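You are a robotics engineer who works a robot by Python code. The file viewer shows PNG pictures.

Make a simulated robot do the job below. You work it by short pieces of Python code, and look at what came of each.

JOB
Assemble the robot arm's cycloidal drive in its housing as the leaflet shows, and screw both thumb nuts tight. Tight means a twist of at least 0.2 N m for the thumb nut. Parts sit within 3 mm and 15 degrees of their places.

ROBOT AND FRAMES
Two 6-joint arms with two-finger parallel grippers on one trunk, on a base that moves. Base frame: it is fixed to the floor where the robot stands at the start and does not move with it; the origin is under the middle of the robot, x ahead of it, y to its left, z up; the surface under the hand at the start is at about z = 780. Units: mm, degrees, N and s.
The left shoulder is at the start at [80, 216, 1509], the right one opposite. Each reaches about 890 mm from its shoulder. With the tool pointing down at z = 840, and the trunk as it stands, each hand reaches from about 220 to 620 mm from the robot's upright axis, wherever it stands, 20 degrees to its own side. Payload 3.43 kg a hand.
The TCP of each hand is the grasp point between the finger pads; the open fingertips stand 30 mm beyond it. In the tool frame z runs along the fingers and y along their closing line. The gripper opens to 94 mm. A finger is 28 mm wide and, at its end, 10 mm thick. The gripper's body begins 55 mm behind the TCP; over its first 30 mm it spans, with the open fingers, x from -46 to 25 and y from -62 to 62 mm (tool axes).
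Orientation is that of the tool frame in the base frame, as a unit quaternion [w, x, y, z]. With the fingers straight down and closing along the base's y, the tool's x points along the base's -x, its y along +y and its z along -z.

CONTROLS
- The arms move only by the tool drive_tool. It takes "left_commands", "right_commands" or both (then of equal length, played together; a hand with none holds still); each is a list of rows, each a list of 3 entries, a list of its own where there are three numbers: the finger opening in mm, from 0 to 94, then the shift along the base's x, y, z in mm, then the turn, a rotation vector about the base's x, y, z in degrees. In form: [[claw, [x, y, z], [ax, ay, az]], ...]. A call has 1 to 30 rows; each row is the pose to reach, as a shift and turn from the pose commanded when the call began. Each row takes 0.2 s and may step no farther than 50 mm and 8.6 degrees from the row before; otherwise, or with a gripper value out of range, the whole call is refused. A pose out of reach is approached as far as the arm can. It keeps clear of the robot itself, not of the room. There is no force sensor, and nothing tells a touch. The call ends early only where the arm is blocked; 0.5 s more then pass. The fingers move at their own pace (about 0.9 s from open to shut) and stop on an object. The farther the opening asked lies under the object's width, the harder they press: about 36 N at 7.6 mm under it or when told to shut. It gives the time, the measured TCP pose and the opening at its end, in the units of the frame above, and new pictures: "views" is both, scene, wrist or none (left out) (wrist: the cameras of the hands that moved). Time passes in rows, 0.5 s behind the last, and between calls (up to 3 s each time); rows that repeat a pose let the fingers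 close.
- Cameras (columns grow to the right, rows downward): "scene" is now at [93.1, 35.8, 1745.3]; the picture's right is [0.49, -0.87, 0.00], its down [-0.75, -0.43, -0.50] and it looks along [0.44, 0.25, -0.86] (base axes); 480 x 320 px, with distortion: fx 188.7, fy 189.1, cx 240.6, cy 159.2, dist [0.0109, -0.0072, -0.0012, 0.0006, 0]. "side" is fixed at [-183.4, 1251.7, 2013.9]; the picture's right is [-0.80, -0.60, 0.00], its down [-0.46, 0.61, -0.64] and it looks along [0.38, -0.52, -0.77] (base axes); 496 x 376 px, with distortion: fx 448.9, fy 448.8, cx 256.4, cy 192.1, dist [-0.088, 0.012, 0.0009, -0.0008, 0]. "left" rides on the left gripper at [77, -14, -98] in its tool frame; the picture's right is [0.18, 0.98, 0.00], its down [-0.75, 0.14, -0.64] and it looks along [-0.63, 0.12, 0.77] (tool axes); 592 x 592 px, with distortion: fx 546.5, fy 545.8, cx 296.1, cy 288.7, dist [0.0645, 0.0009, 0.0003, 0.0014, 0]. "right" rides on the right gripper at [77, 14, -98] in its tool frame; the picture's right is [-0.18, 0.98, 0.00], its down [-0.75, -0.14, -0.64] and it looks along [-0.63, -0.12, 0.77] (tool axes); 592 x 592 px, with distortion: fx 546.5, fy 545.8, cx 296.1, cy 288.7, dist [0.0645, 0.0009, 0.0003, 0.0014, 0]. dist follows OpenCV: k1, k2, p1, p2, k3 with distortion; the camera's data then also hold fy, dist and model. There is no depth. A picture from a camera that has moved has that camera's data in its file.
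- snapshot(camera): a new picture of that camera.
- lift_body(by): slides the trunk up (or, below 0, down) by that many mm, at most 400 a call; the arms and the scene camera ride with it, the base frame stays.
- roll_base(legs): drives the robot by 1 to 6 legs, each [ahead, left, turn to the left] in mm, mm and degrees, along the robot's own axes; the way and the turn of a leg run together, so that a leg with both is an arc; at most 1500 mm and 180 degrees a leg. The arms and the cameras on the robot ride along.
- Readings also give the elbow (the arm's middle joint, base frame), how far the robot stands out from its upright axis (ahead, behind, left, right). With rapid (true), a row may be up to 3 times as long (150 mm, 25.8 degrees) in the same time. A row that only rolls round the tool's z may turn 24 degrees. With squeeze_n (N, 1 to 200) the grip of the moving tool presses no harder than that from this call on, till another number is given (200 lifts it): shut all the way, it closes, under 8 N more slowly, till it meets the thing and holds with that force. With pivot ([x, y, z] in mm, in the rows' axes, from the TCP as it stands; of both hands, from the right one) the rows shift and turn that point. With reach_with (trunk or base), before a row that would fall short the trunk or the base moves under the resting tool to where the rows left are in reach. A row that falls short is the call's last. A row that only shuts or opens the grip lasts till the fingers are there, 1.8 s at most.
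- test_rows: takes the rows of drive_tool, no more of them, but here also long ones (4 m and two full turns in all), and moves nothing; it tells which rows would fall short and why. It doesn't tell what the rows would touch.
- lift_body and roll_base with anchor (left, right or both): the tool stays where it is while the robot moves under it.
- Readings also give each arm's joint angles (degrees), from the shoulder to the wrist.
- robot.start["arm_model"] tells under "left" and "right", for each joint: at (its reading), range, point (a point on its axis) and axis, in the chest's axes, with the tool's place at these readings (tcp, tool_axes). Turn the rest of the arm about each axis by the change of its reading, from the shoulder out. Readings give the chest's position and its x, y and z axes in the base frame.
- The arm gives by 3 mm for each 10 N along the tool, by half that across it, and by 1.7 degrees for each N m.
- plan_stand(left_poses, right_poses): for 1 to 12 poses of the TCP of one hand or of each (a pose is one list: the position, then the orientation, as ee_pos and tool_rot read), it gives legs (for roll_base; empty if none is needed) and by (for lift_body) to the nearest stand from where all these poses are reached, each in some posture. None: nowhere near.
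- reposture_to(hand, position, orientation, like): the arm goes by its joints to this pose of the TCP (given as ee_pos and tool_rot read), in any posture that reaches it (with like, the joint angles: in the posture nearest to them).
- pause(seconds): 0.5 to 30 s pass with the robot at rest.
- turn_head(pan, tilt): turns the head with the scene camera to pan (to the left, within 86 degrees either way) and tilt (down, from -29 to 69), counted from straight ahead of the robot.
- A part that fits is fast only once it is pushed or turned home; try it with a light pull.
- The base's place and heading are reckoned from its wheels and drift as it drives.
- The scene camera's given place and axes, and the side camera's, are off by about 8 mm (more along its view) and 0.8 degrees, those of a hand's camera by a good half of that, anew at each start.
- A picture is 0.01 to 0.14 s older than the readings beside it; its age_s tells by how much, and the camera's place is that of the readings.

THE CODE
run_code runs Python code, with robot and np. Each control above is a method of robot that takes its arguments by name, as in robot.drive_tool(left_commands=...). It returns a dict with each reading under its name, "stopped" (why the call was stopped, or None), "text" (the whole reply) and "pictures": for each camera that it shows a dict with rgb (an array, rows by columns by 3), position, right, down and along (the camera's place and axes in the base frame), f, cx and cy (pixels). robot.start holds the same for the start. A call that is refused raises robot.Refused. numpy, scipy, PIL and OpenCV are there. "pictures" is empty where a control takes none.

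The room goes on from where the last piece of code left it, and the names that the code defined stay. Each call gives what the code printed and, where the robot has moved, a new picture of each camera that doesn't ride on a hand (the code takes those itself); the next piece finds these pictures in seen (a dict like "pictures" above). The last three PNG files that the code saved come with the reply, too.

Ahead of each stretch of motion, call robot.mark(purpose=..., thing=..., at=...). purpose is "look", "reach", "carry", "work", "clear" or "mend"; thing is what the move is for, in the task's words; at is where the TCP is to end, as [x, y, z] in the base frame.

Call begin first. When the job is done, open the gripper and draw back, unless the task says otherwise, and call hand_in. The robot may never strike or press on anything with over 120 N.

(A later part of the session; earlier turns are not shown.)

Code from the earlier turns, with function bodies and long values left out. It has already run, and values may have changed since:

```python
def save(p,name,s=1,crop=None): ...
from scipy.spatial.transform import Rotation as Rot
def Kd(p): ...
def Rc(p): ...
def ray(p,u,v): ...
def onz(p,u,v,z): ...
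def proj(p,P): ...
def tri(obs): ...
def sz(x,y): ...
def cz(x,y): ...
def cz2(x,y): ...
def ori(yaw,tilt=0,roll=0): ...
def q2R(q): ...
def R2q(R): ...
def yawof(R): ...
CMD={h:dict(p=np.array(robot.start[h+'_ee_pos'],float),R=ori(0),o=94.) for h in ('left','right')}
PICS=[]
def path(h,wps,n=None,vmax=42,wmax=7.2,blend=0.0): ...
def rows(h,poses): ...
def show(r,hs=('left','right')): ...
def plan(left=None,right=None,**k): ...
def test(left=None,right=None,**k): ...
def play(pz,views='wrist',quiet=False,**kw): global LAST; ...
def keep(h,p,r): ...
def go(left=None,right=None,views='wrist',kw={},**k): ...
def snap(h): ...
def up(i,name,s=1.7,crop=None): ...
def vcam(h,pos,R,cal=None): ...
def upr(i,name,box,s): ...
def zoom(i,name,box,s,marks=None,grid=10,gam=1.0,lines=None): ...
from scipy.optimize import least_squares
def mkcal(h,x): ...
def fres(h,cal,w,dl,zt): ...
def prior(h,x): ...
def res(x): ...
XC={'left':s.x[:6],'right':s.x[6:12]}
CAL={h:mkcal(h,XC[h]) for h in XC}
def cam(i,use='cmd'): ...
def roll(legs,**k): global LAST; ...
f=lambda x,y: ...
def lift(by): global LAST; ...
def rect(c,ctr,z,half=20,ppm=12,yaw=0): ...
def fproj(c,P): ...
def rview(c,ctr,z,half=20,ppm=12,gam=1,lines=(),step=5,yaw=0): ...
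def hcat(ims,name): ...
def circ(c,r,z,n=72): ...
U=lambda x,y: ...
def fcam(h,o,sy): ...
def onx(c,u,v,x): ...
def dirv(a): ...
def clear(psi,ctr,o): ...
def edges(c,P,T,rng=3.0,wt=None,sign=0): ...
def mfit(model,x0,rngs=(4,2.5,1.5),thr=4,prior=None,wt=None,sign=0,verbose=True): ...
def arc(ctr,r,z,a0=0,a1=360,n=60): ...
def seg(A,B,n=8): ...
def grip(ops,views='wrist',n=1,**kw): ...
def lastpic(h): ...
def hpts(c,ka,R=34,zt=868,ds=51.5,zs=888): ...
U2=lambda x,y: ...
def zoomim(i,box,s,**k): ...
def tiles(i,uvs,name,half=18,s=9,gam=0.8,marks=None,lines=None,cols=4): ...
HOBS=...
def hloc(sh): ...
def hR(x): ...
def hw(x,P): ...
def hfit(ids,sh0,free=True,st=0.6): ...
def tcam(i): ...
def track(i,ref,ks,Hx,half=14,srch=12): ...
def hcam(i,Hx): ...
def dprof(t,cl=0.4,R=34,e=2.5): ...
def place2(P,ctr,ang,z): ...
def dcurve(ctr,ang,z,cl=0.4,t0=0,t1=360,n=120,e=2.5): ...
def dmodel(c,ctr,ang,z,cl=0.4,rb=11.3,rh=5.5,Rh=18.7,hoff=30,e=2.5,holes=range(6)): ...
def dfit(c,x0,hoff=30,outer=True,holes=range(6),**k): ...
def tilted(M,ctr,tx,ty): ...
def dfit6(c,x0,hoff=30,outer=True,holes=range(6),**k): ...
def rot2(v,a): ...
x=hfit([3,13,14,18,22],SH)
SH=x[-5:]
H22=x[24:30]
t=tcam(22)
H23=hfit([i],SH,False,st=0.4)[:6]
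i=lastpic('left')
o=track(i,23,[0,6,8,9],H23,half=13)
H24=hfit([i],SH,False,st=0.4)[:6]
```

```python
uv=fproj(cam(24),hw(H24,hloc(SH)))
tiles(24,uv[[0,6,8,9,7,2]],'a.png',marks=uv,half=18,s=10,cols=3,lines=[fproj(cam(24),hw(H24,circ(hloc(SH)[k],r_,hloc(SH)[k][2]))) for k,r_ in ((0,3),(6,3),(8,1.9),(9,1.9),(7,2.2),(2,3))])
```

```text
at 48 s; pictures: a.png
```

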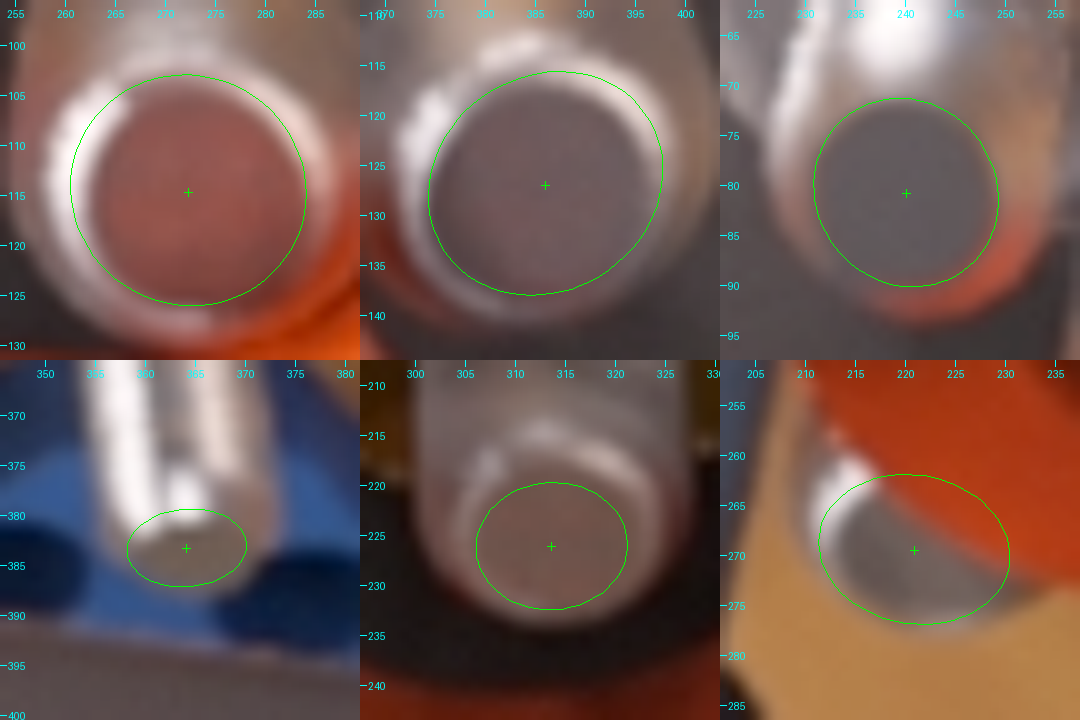

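```python
HOBS[24]={0:(273,115),6:(385.2,127.8),8:(239.8,80.8),9:(364,383.6),7:(314,226),2:(222,269.8)}
H24=hfit([24],SH,False,st=0.6)[:6]
def toH(Hx,P): return hR(Hx).inv().apply(np.array(P)-Hx[:3])
for d in ([0.5,-.15,-24.8],[0.89,-.03,-25.5]):
    print(toH(H24,CMD['left']['p']+np.r_[rot2(d,72),d[2]]))
```

```text
24 [341.51 742.32 867.36 -77.83   0.62   0.07] sd [0.04 0.14 0.22 0.06 0.15 0.14]
rms px 0.20557865748607249
[2.5  0.57 6.06]
[2.11 0.66 5.36]
at 48 s; pictures: none, as the robot has not moved
```

```python
p=np.array([341.7,739.3,898.2]);R=ori(72)
r=play({'left':[(p,R,0.),(p,R,0.),(p,R,66.),(p,R,66.)]});i=lastpic('left')
up(i,'l.png',3,(130,30,500,390))
```

```text
pic 25 left
left pos [344.0, 737.1, 900.8] cmd [341.7 739.3 898.2] yaw 72.2 rot err [ 0.07 -0.09  0.18] open 66.0 J [47.9, 40.4, 0.0, 53.1, 0.1, -93.4, 11.6]
t 49.6 chest [23.7, 3.4, 1375.2] base [24.9, 1.2, 12.5] stopped None
at 50 s; pictures: scene, side, l.png
```

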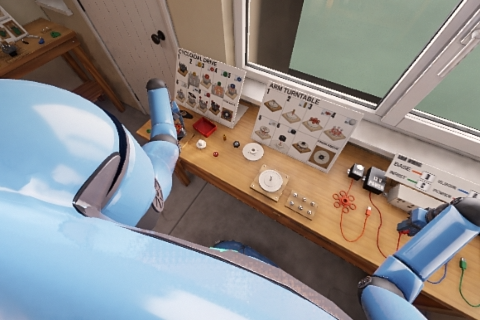

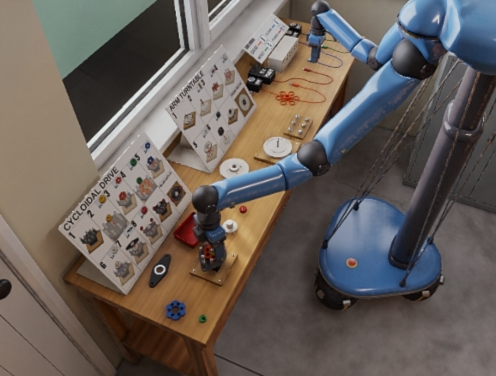

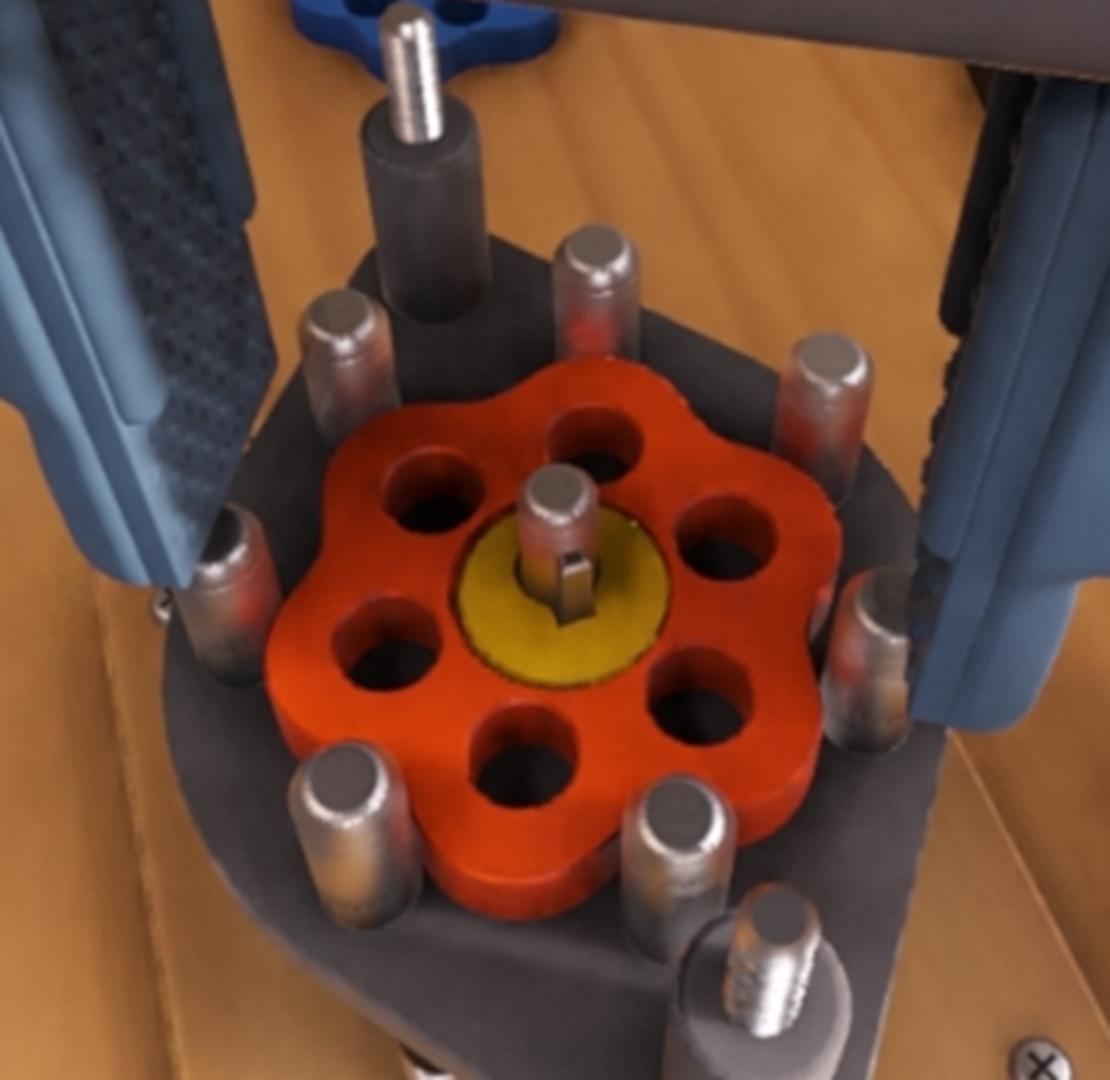

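```python
V=lambda x,y:(499-(x/3-.5),389-(y/3-.5))
HOBS[25]={0:V(686,815),6:V(348,778),4:V(341,310),3:V(598,245),2:V(830,357),7:V(557,486),8:V(779,919),9:V(406,14)}
x=hfit([3,13,14,18,22,24,25],SH);SH=x[-5:];H25=x[36:42]
xd=dfit(hcam(25,H25),[2.5,0,0,-13],rngs=(2.5,1.5),outer=False)
robot.mark(purpose='clear',thing='orange disc',at=[342,739,943])
r=lift(45)
```

```text
3 [344.89 739.71 869.01 -78.14  -0.51  -0.27] sd [0.11 0.05 0.24 0.09 0.22 0.19]
13 [342.97 741.76 870.   -77.88  -0.18  -0.27] sd [0.08 0.05 0.2  0.13 0.27 0.25]
14 [341.24 741.99 869.61 -78.13  -0.81  -0.33] sd [0.08 0.04 0.14 0.09 0.17 0.17]
18 [340.99 742.65 867.46 -78.01  -0.31  -0.06] sd [0.07 0.04 0.11 0.08 0.12 0.14]
22 [342.44 742.56 868.44 -77.92   0.64  -0.04] sd [0.05 0.18 0.33 0.08 0.21 0.21]
24 [341.51 742.34 867.32 -77.84   0.62   0.05] sd [0.04 0.15 0.23 0.06 0.16 0.15]
25 [341.17 743.24 866.44 -77.64   1.13   0.05] sd [0.03 0.14 0.22 0.05 0.15 0.13]
shape [ 2.56 50.76 21.09  4.78 -3.56] [0.08 0.04 0.06 0.06 0.13]
rms px 0.3461219168706269
fit [  1.89  -0.41  -0.02 -14.45] n 106 med 0.44
[-750.0, 90.0]
left pos [343.9, 738.6, 944.0] cmd [341.7 739.3 943.2] yaw 72.2 rot err [ 0.07 -0.09  0.18] open 66.0 J [47.9, 40.4, 0.0, 53.5, 0.1, -93.7, 11.6]
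right pos [600.8, -269.7, 957.1] cmd [ 600. -270.  957.] yaw 12.6 rot err [-0.11 -0.01  0.13] open 23.5 J [22.5, 18.2, 0.0, 92.8, -0.1, -110.8, -22.6]
t 50.8 chest [24.4, 4.6, 1417.2] base [24.8, 1.2, 12.5] stopped None
at 51 s; pictures: scene, side
```

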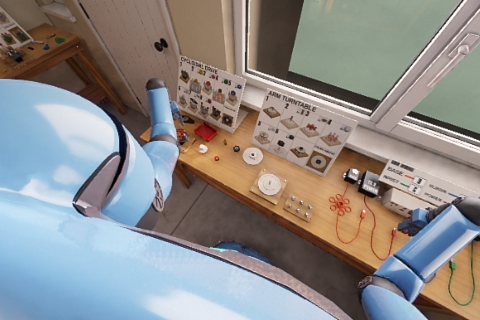

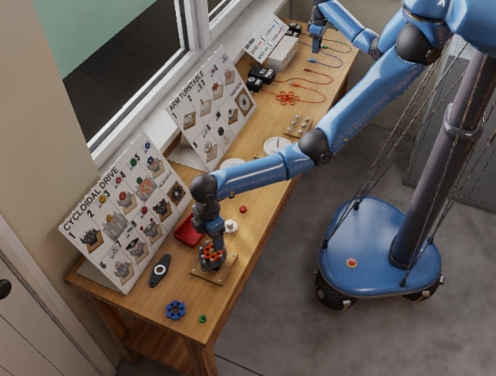

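```python
robot.mark(purpose='reach',thing='green cam',at=[252,908,812])
pL,RL=CMD['left']['p'].copy(),CMD['left']['R']
r=roll([[0,560,0]],anchor='left')
print(r['text'])
CMD['left']['p']=np.array(r['left_ee_pos']);CMD['left']['R']=RL
show(r);snap('left');up(lastpic('left'),'l.png',1.8)
```

```text
left pos [346.4, 729.3, 944.3] cmd [ 283.67 1001.96  944.3 ] yaw 72.3 rot err [ 0.16 -0.02  0.05] open 66.0 J [-18.1, 10.4, 0.0, 101.2, -0.1, -111.4, 77.6]
right pos [484.3, 268.9, 957.3] cmd [484.35 267.78 957.7 ] yaw 13.1 rot err [-0.1  -0.13  0.29] open 23.5 J [22.5, 18.1, 0.0, 92.8, -0.1, -110.8, -22.6]
t 62.0 chest [-92.6, 538.3, 1418.3] base [-90.0, 538.7, 12.8] stopped None
time_s: 62.0
left_ee_pos: [346.4, 729.3, 944.3]
left_tool_rot: [0.001, -0.59, 0.807, 0.001]
left_opening: 66.0
left_joint angles: [-18.1, 10.4, 0.0, 101.2, -0.1, -111.4, 77.6]
left_elbow: [41.3, 756.7, 1067.3]
right_ee_pos: [484.3, 268.9, 957.3]
right_tool_rot: [0.001, -0.114, 0.994, -0.001]
right_opening: 23.5
right_joint angles: [22.5, 18.1, 0.0, 92.8, -0.1, -110.8, -22.6]
right_elbow: [178.4, 322.2, 1083.7]
trunk travel left (down, up): [-749.0, 91.0]
robot x, y, heading: [-90.0, 538.7, 12.8]
stands out: [553.0, 373.0, 357.0, 440.0]
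chest position: [-92.6, 538.3, 1418.3]
chest axes: [[0.9748, 0.223, -0.0002], [-0.223, 0.9748, -0.0001], [0.0002, 0.0002, 1.0]]
head pan, tilt: [29.6, 59.8]
left pos [346.4, 729.3, 944.3] cmd [346.4 729.3 944.3] yaw 72.3 rot err [ 0.16 -0.03  0.34] open 66.0 J [-18.1, 10.4, 0.0, 101.2, -0.1, -111.4, 77.6]
right pos [484.3, 268.9, 957.3] cmd [484.35 267.78 957.7 ] yaw 13.1 rot err [-0.1  -0.13  0.29] open 23.5 J [22.5, 18.1, 0.0, 92.8, -0.1, -110.8, -22.6]
t 62.0 chest [-92.6, 538.3, 1418.3] base [-90.0, 538.7, 12.8] stopped None
pic 26 left
at 62 s; pictures: scene, side, l.png
```

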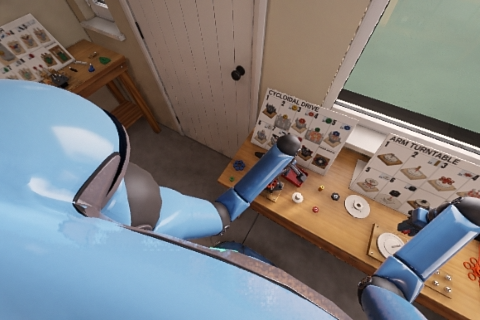

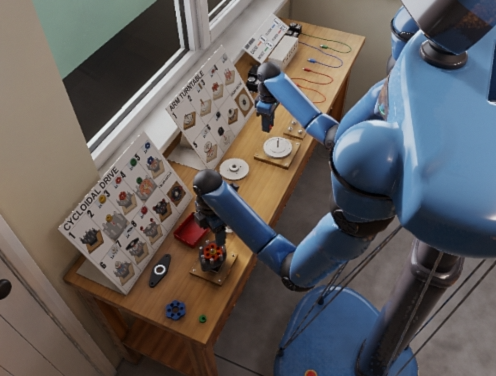

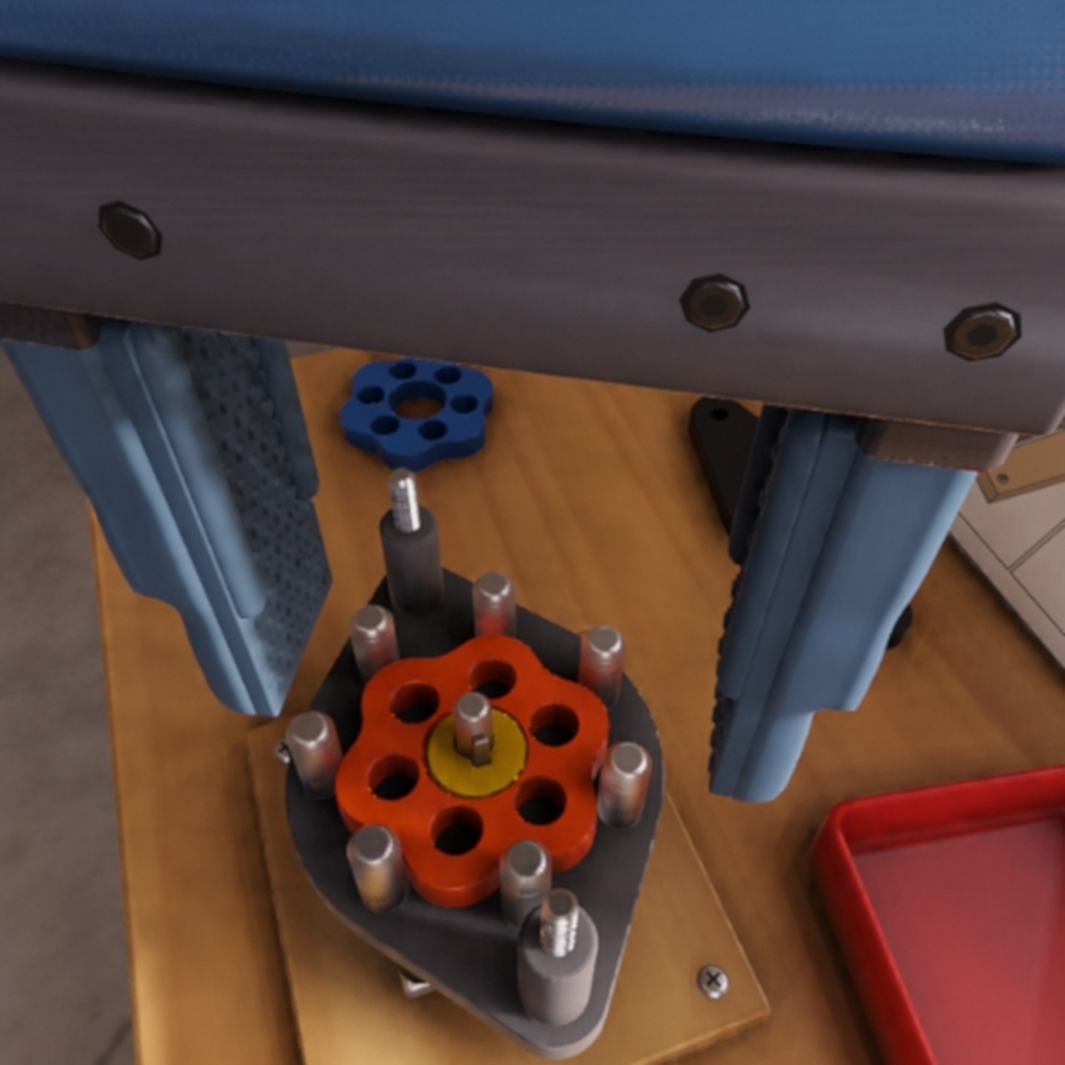

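```python
CMD['left']['R']=ori(72.3);PICS[26]['cR']=ori(72.3)
W=lambda x,y:(591-(x/1.8-.5),591-(y/1.8-.5))
HOBS[26]={0:W(527,857),1:W(629,757),2:W(604,638),3:W(493,584),4:W(371,617),5:W(311,725),6:W(373,841),7:W(472,704),8:W(561,901),9:W(402,474)}
HOBS[19]={0:U2(705,906),1:U2(654,767),2:U2(519,716),3:U2(381,777),4:U2(327,919),5:U2(425,1049),6:U2(606,1043),7:U2(517,868),9:U2(219,772)}
def hshow(i,Hx,name,ks=None,half=14,s=9):
    c=cam(i);PL=hloc(SH);uv=fproj(c,hw(Hx,PL));ks=ks or list(HOBS[i])
    tiles(i,uv[ks],name,marks=list(HOBS[i].values()) if i in HOBS else None,half=half,s=s,cols=5,lines=[(fproj(c,hw(Hx,circ(PL[k],2.8 if k<7 else 2.2 if k==7 else 1.8,PL[k][2]))),'cyan') for k in ks])
H26=hfit([26],SH,False)[:6];H19=hfit([19],SH,False)[:6]
hshow(26,H26,'a.png');hshow(19,H19,'b.png');hshow(25,H25,'c.png',half=18,s=7)
```

```text
26 [341.02 751.43 868.27 -77.26   0.41   0.12] sd [0.04 0.16 0.27 0.06 0.16 0.15]
rms px 0.45426090467402036
19 [344.04 744.16 866.99 -77.93  -0.86  -0.81] sd [0.1  0.07 0.22 0.09 0.24 0.2 ]
rms px 0.7139271915804495
at 62 s; pictures: a.png, b.png, c.png
```

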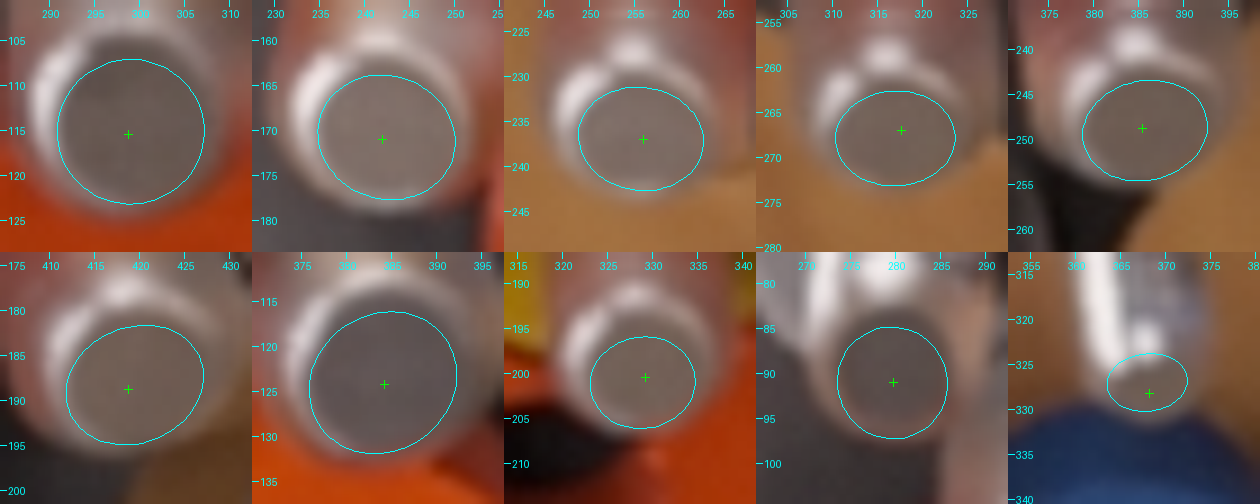

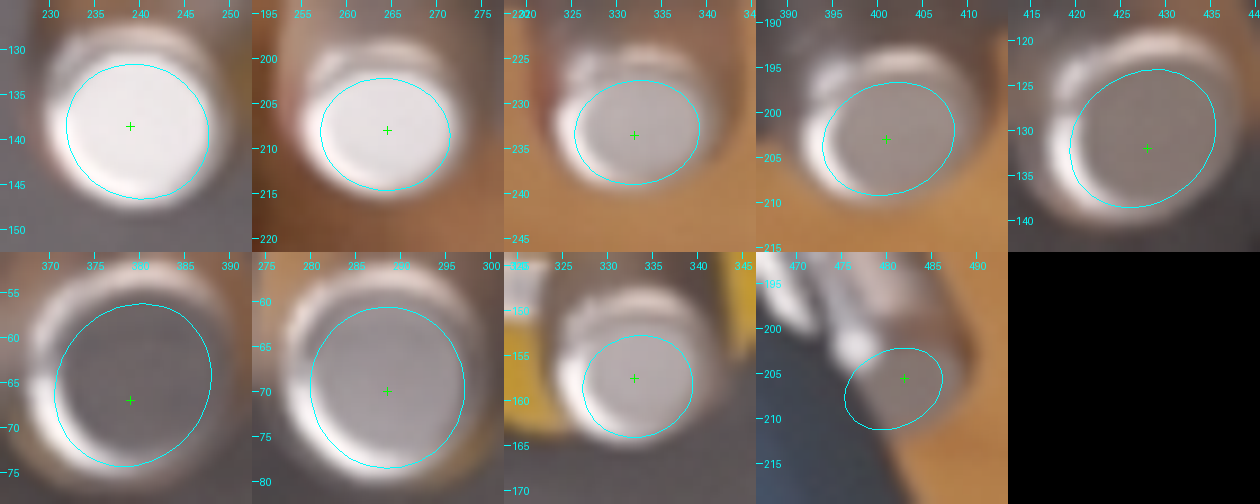

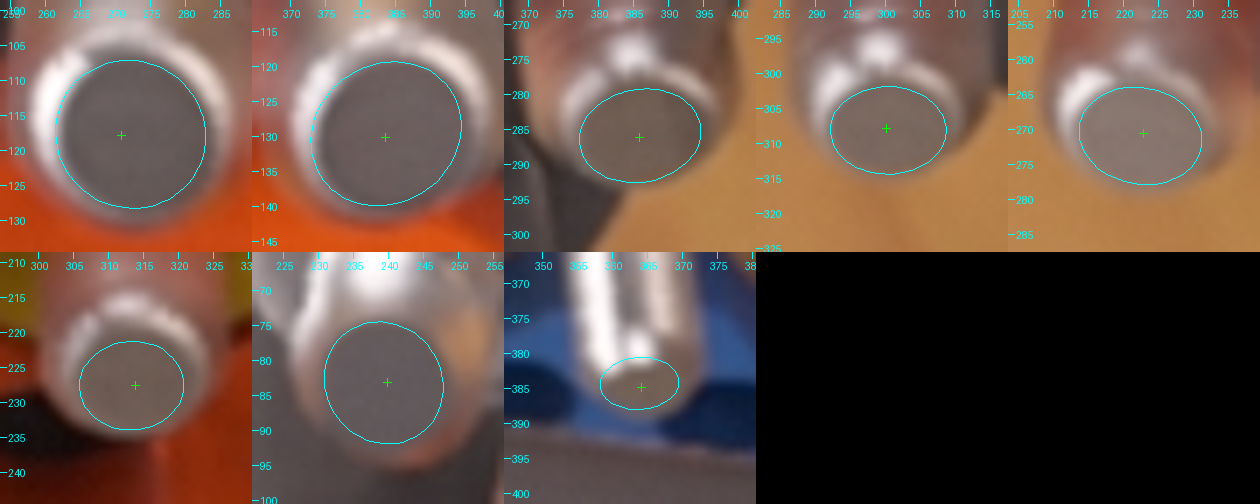

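```python
HOBS[26]={0:(299.3,114.5),1:(242.6,170.2),2:(256,236.7),3:(317.3,267.3),4:(385.8,248.5),5:(419.8,187.7),6:(384.4,123.2),7:(329,200),8:(279.6,90.5),9:(368,328)}
HOBS[19]={0:(240,138.4),1:(264.5,208),2:(332.8,233),3:(401.8,202.6),4:(428.2,130.5),5:(380,64.8),6:(288.6,69),7:(333.5,158),9:(481.8,206.8)}
HOBS[25][0]=(272.6,117.5);HOBS[25][6]=(383.8,129.7)
PTS={5:{0:(307.9,42.6),1:U(403,733)},6:{1:U(376,545),2:U(285,826)},9:{1:U(739,690),2:U(413,525)}}
for i,xx in ((5,(487.3,-43.36)),(6,(485.21,-43.47)),(9,(487.21,-44.0))): PTS[i][0]=tuple(fproj(cam(i),[*xx,790])[0])
ids=[3,13,14,18,19,22,24,25,26,5,6,9];grp={3:0,26:2}
def bres(x,freeR=True):
    cal={'left':mkcal('left',x[:6])};o=fres('left',cal['left'],x[6],x[7],30)+list(np.array(prior('left',x[:6]))*[1,1,1,1,.6,.6,.6])+[(x[6]-13.93)/.1,(x[7]-1.1)/.15]
    sh=x[8:13];sc=x[13];Hs=x[14:26].reshape(3,4);Q=x[26:35].reshape(3,3);E=x[35:].reshape(-1,6)
    o+=[(sc-1)/(0.02 if freeR else 1e-5),(Hs[0,2]-Hs[1,2])/1,(Hs[2,2]-Hs[1,2])/1]
    for k,i in enumerate(ids):
        p=PICS[i];dr=(p['eR']*p['cR'].inv()).as_rotvec(degrees=True)*0.5
        c=vcam('left',0.5*(p['cp']+p['ee'])+E[k,:3],Rot.from_rotvec(E[k,3:]+dr,degrees=True)*p['cR'],cal)
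        o+=list(E[k,:3]/0.8)+list(E[k,3:]/0.22)
        if i in HOBS:
            ks=list(HOBS[i]);o+=list(((fproj(c,hw(np.r_[Hs[grp.get(i,1)],0,0],sc*hloc(sh)[ks]))-np.array([HOBS[i][j] for j in ks]))/0.33).ravel())
        else:
            for j,uv in PTS[i].items(): o+=list((fproj(c,Q[j])[0]-uv)/(0.25 if j==0 else 0.7))
    return np.array(o)
x0=np.r_[XC['left'],13.93,1.1,SH,1,np.tile([342,742,869,-78],3),[486.6,-43.4,789,529,-1,789,448,-19,789],np.zeros(6*len(ids))]
for fr in (True,False):
    s=least_squares(bres,x0,args=(fr,));sd=np.sqrt(np.diag(np.linalg.inv(s.jac.T@s.jac)))
    print('cal',s.x[:8],sd[:8]);print('shape',s.x[8:13],'R',34*s.x[13],34*sd[13]);print(s.x[14:26].reshape(3,4),s.x[26:35].reshape(3,3),'chi',np.sqrt(np.mean(s.fun**2)))
print(s.x[35:].reshape(-1,6))
```

```text
cal [ 5.95 -5.72 -8.59  0.23  0.34 -0.22 13.83  1.11] [0.34 0.35 0.43 0.09 0.1  0.13 0.08 0.1 ]
shape [ 2.54 50.81 21.2   4.79 -3.6 ] R 34.155235164013455 0.20526020836079925
[[345.16 740.56 867.69 -77.97]
 [342.52 742.34 867.78 -77.72]
 [341.15 751.4  867.64 -77.17]] [[486.49 -44.06 787.77]
 [529.1   -1.61 789.68]
 [447.98 -19.99 788.9 ]] chi 0.8126258209773856
cal [ 5.89 -5.71 -8.51  0.23  0.34 -0.22 13.82  1.09] [0.33 0.35 0.41 0.09 0.1  0.13 0.08 0.1 ]
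shape [ 2.54 50.81 21.2   4.79 -3.6 ] R 34.000000426250416 0.00033999957558853637
[[344.81 740.41 868.48 -77.97]
 [342.34 742.11 868.4  -77.71]
 [341.15 750.97 868.34 -77.17]] [[486.49 -44.05 787.79]
 [529.08  -1.63 789.71]
 [448.   -20.   788.91]] chi 0.8139789020220521
[[ 0.   -0.   -0.05  0.19 -0.03 -0.  ]
 [-0.29 -0.12 -0.35  0.04 -0.04 -0.02]
 [ 0.32 -0.04 -1.16  0.36  0.03  0.1 ]
 [ 0.81  0.02  0.15  0.17 -0.2   0.09]
 [-0.24 -0.89  0.79  0.22  0.08 -0.1 ]
 [-0.3   0.08 -0.12 -0.12 -0.08  0.07]
 [-0.22  0.68  0.05 -0.13 -0.14 -0.02]
 [-0.07  0.28  0.64 -0.46 -0.21 -0.12]
 [-0.   -0.    0.04  0.03 -0.31  0.  ]
 [ 0.01 -0.16  0.03 -0.05 -0.01  0.05]
 [ 0.05 -0.23  0.2  -0.   -0.06  0.03]
 [-0.06  0.39 -0.23  0.    0.06 -0.09]]
at 62 s; pictures: none, as the robot has not moved
```

```python
XC['left']=s.x[:6].copy();CAL['left']=mkcal('left',XC['left']);SH=s.x[8:13].copy()
H26=hfit([26],SH,False)[:6]
c=cam(26);b=onz(c,*W(418,399),788.5);print('blue',b)
S2=seen['side'];sb=onz(S2,175.3,309.3,788.5);sg=onz(S2,202.2,318.3,788.5);GP=sg-sb+b;print('green',GP)
S2c=dict(S2)
hcat([rview(c,b,788.5,40,8),rview(S2c,sg,788.5,20,16)],'a.png')
```

```text
26 [340.71 750.85 868.25 -77.18  -0.11   0.47] sd [0.04 0.16 0.27 0.06 0.16 0.15]
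rms px 0.278527081483154
blue [330.93 939.17 788.5 ]
green [249.1 912.7 788.5]
at 62 s; pictures: a.png
```

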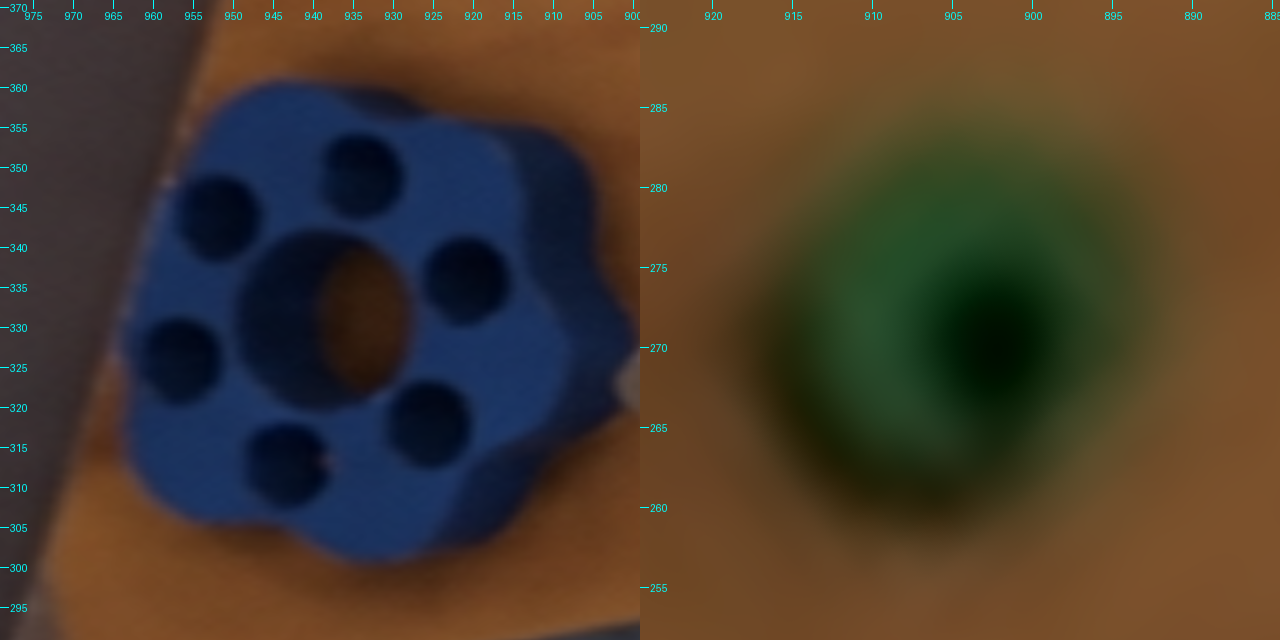

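```python
WL=[([290,850,930],ori(45),46),([251,908,880],ori(29),38),([249,912.5,856],ori(27),36)]
test(left=WL)
r=go(left=WL);i=lastpic('left');up(i,'l.png',1.8)
c=cam(i);hcat([rview(c,(249,912.7),788.5,22,16)],'a.png')
```

```text
8 rows: every row is in reach
pic 27 left
left pos [251.8, 911.5, 856.1] cmd [249.  912.5 856. ] yaw 26.8 rot err [ 0.    0.   -0.18] open 40.8 J [12.0, -1.7, 0.0, 99.6, 0.0, -97.9, 2.0]
t 64.4 chest [-92.5, 538.1, 1418.3] base [-90.0, 538.7, 12.8] stopped None
at 64 s; pictures: scene, side, l.png, a.png
```

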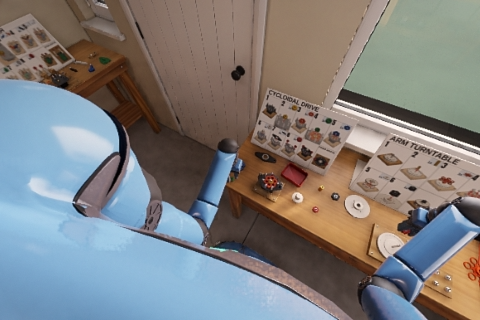

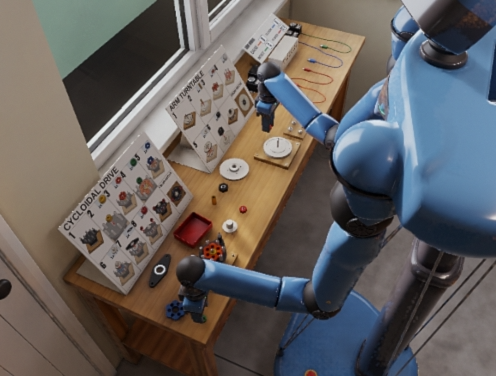

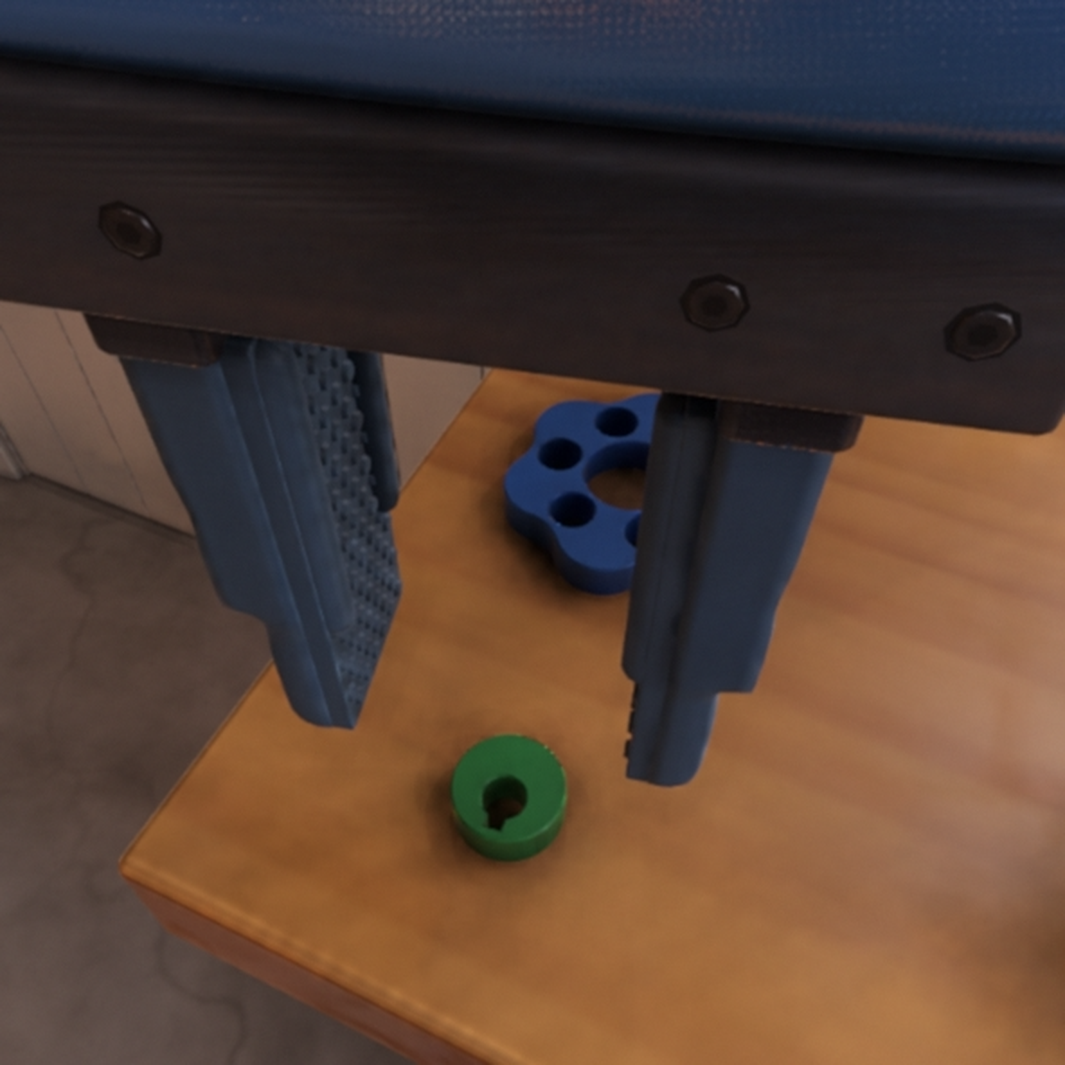

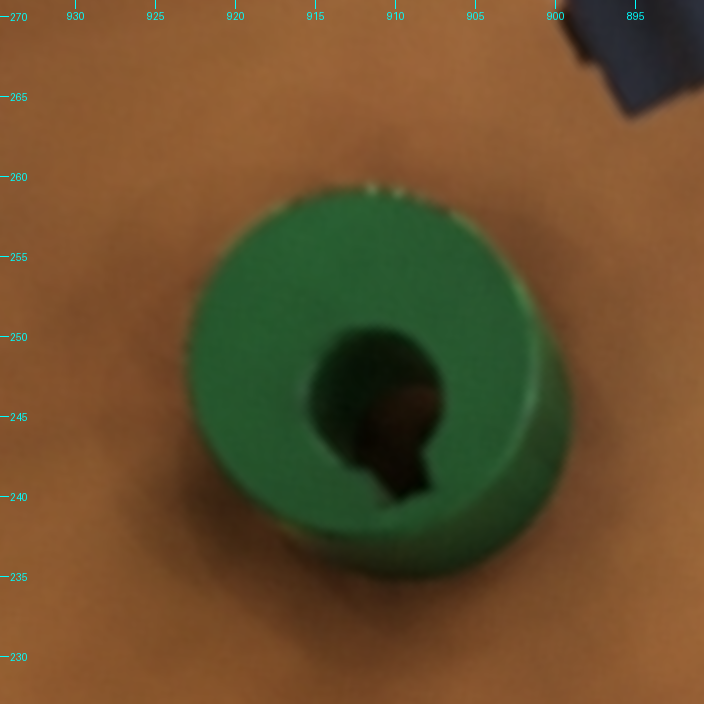

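```python
KA=-77.2
c=cam(27)
xt=mfit(lambda x:[(c,*arc(x[:2],x[2],788.3))],[248.4,912,10.9],rngs=(2.5,1.5))
xh=mfit(lambda x:[(c,*arc(x[:2],x[2],788.3,-120,150,30))],[246.3,911.3,4.3],rngs=(2.5,1.5))
print('ecc',np.linalg.norm(xt[:2]-xh[:2]),np.degrees(np.arctan2(*(xh[:2]-xt[:2])[::-1])))
print([(psi,round(clear(psi,-2.5*dirv(KA),27),1)) for psi in range(84,150,4)])
```

```text
fit [248.35 912.01  10.96] n 57 med 0.41
fit [246.23 911.24   4.24] n 30 med 0.17
ecc 2.2598083879623476 -159.86129542833086
[(84, np.float64(1.1)), (88, np.float64(2.0)), (92, np.float64(2.8)), (96, np.float64(3.4)), (100, np.float64(4.1)), (104, np.float64(4.2)), (108, np.float64(3.7)), (112, np.float64(3.1)), (116, np.float64(2.3)), (120, np.float64(1.4)), (124, np.float64(0.9)), (128, np.float64(0.4)), (132, np.float64(-0.6)), (136, np.float64(-0.8)), (140, np.float64(-0.0)), (144, np.float64(0.8)), (148, np.float64(1.6))]
at 64 s; pictures: none, as the robot has not moved
```

```python
pz=plan(left=[([248.4,912,811.3],ori(20),33)],n=4)
pz['left']+=[pz['left'][-1],(pz['left'][-1][0],pz['left'][-1][1],0.)]
r=play(pz);i=lastpic('left')
t=tcam(i);hcat([rview(t,(0,0),-23.3,18,18,gam=0.7)],'a.png')
```

```text
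pic 28 left
left pos [248.5, 909.9, 812.5] cmd [248.4 912.  811.3] yaw 20.1 rot err [-0.03 -0.47  0.15] open 20.6 J [12.1, -1.9, 0.0, 91.9, 0.3, -89.6, -4.7]
t 66.0 chest [-92.6, 537.9, 1418.3] base [-90.0, 538.7, 12.8] stopped None
at 66 s; pictures: scene, side, a.png
```

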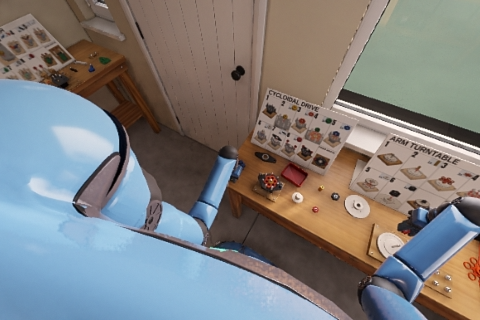

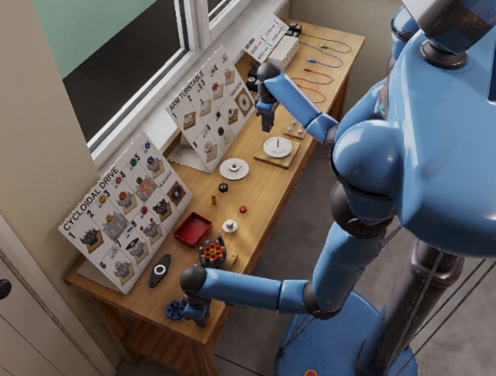

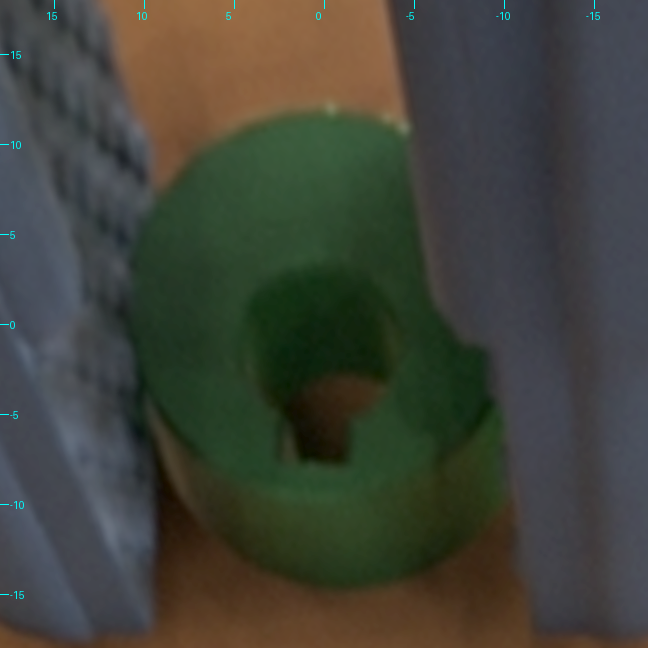

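```python
GH=np.array([-1.3,0.1]);tg=np.array([341,750.8])-rot2(GH,105.3)
WL=[([252,906,870],ori(28),0),([300,830,945],ori(70),0),([tg[0]-2,tg[1]+4,940],ori(102),0),([*tg,921],ori(105.3),0)]
test(left=WL)
robot.mark(purpose='carry',thing='green cam',at=[*tg,888])
r=go(left=WL);i=lastpic('left');up(i,'l.png',2)
hshow(i,H26,'a.png',ks=list(range(10)),half=18,s=7)
```

```text
14 rows: every row is in reach
pic 29 left
left pos [341.4, 751.7, 921.5] cmd [340.75 752.08 921.  ] yaw 105.4 rot err [0.23 0.11 0.07] open 20.6 J [-15.0, 8.5, 0.0, 99.2, -0.2, -107.8, 107.4]
t 69.2 chest [-92.5, 538.0, 1418.3] base [-90.0, 538.7, 12.8] stopped None
at 69 s; pictures: scene, side, l.png, a.png
```

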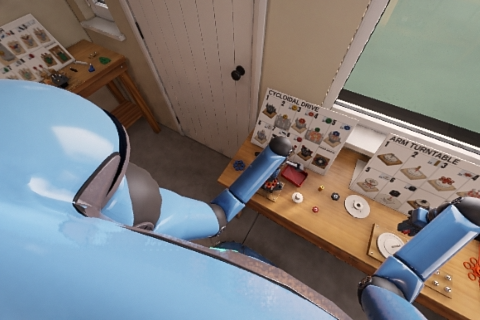

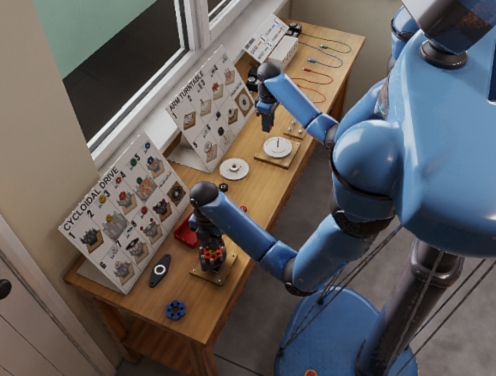

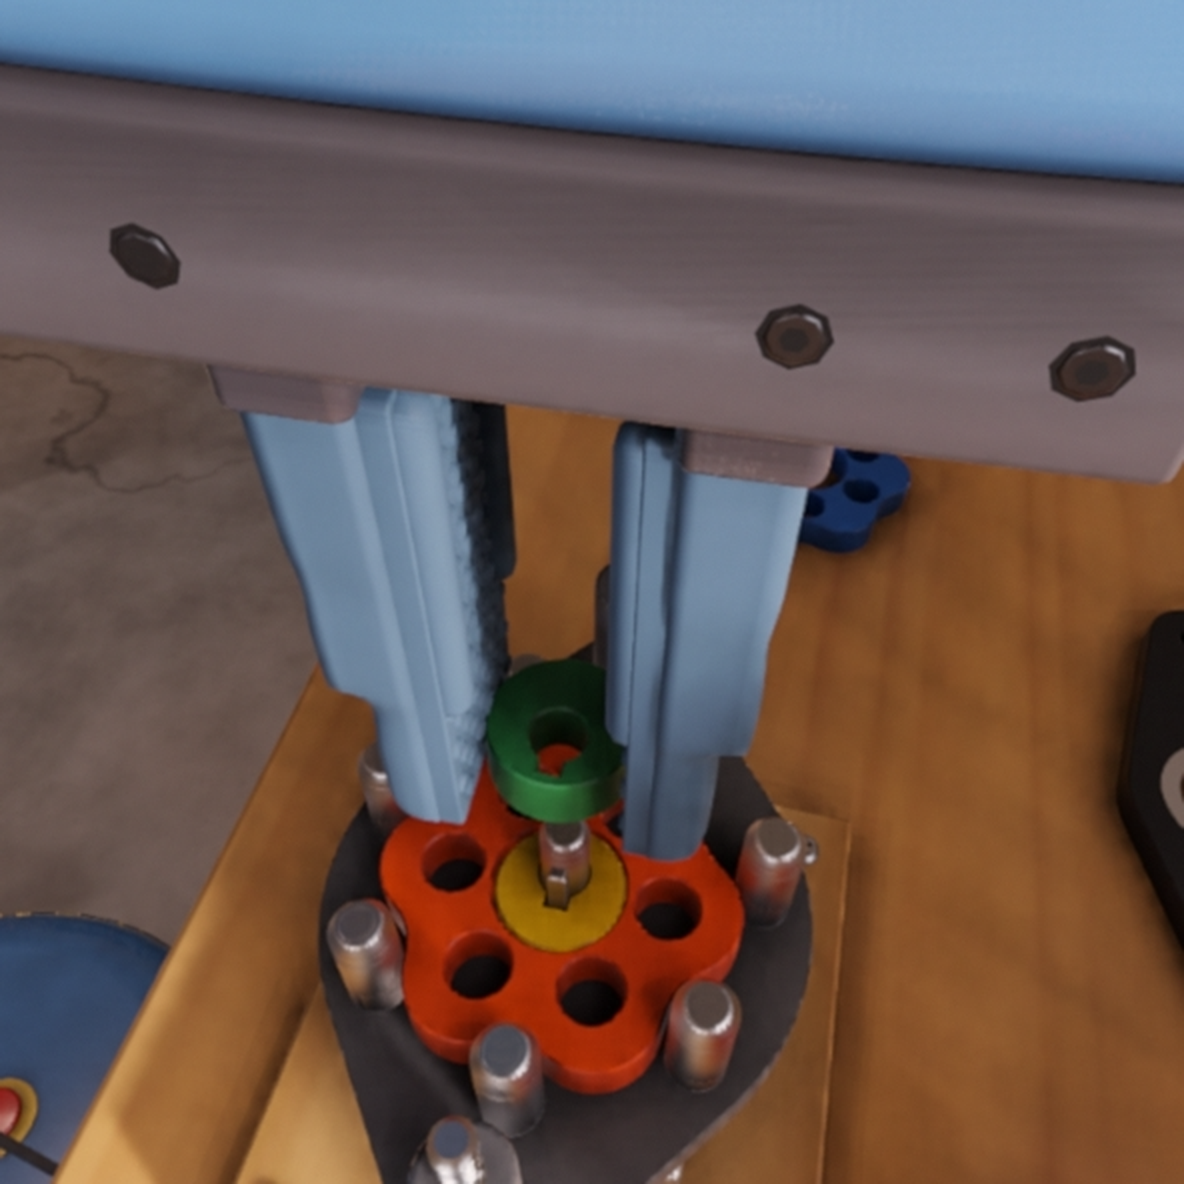

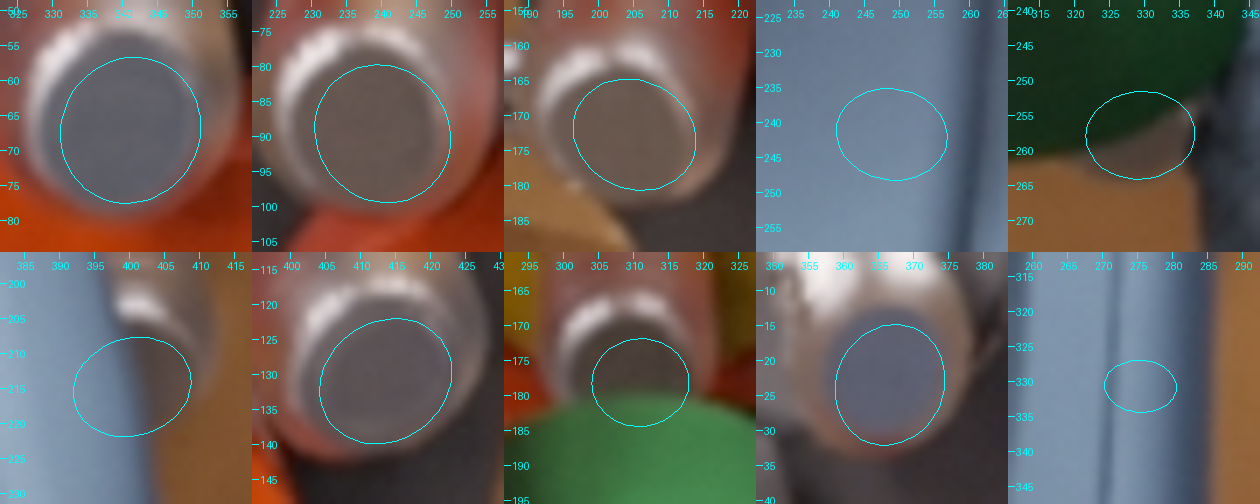

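```python
HOBS[29]={0:(338.8,65.3),1:(237.8,87.8),2:(202.8,171.2),6:(412.2,129.3),8:(365.3,21.8),7:(309,176.3)}
H29=hfit([29],SH,False,st=0.4)[:6];hshow(29,H29,'a.png',half=18,s=7)
t=tcam(29)
z=-23.3
xo=mfit(lambda x:[(t,*arc(x[:2],10.9,z,-30,100,30)),(t,*arc(x[:2],10.9,x[2],130,225,30))],[1.1,0,-32.3],rngs=(2.5,1.5))
L=[circ(xo,10.9,z),(circ(xo,10.9,z-9),'red'),(circ(xo[:2]+2.5*dirv(177.5),4.3,z),'cyan')]
hcat([rview(t,(0,0),z,16,20,gam=0.55,lines=L),rview(t,(0,0),z,16,20,gam=0.55)],'b.png')
```

```text
29 [341.59 750.52 868.39 -77.29  -0.35  -0.04] sd [0.07 0.11 0.25 0.08 0.16 0.15]
rms px 0.19160963297577407
fit [  1.01   0.25 -32.77] n 54 med 0.14
at 69 s; pictures: a.png, b.png
```

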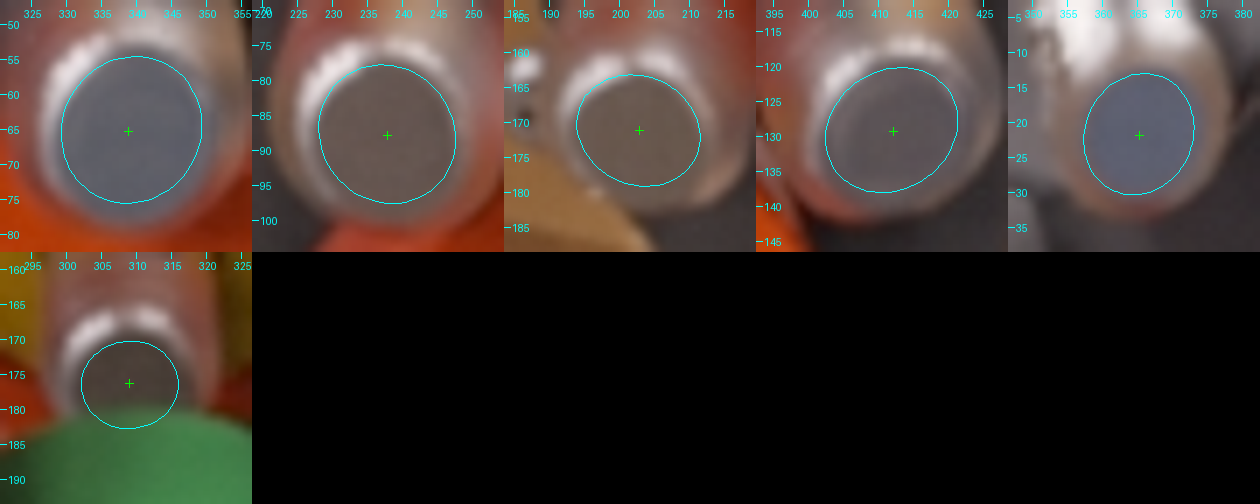

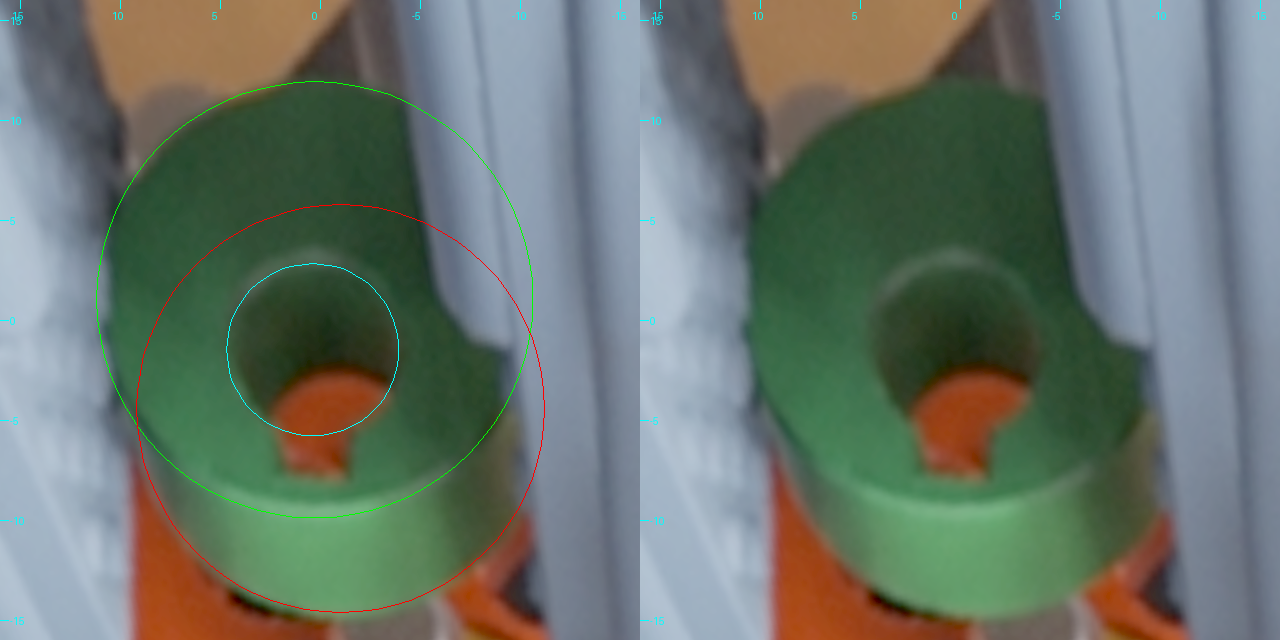

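```python
r=go(left=[([341.35,751.85,904.5],ori(105.1),0)],n=3);i=lastpic('left')
o=track(i,29,[0,1,2,6,8],H29,half=13)
H30=hfit([i],SH,False,st=0.4)[:6];hshow(i,H30,'a.png',half=18,s=7)
print('bore in housing frame',toH(H30,CMD['left']['p']+np.r_[rot2([-1.35,.1],105.1),-32.5]))
```

```text
pic 30 left
left pos [340.7, 750.5, 903.8] cmd [341.35 751.85 904.5 ] yaw 105.2 rot err [ 0.25 -0.05  0.11] open 20.6 J [-15.0, 8.1, 0.0, 96.9, -0.2, -105.0, 107.4]
t 70.1 chest [-92.5, 538.0, 1418.3] base [-90.0, 538.7, 12.8] stopped None
30 [341.91 750.82 867.47 -77.45  -0.46  -0.06] sd [0.06 0.1  0.22 0.08 0.15 0.14]
rms px 0.2774126877192108
bore in housing frame [ 0.27 -0.37  4.53]
at 70 s; pictures: scene, side, a.png
```

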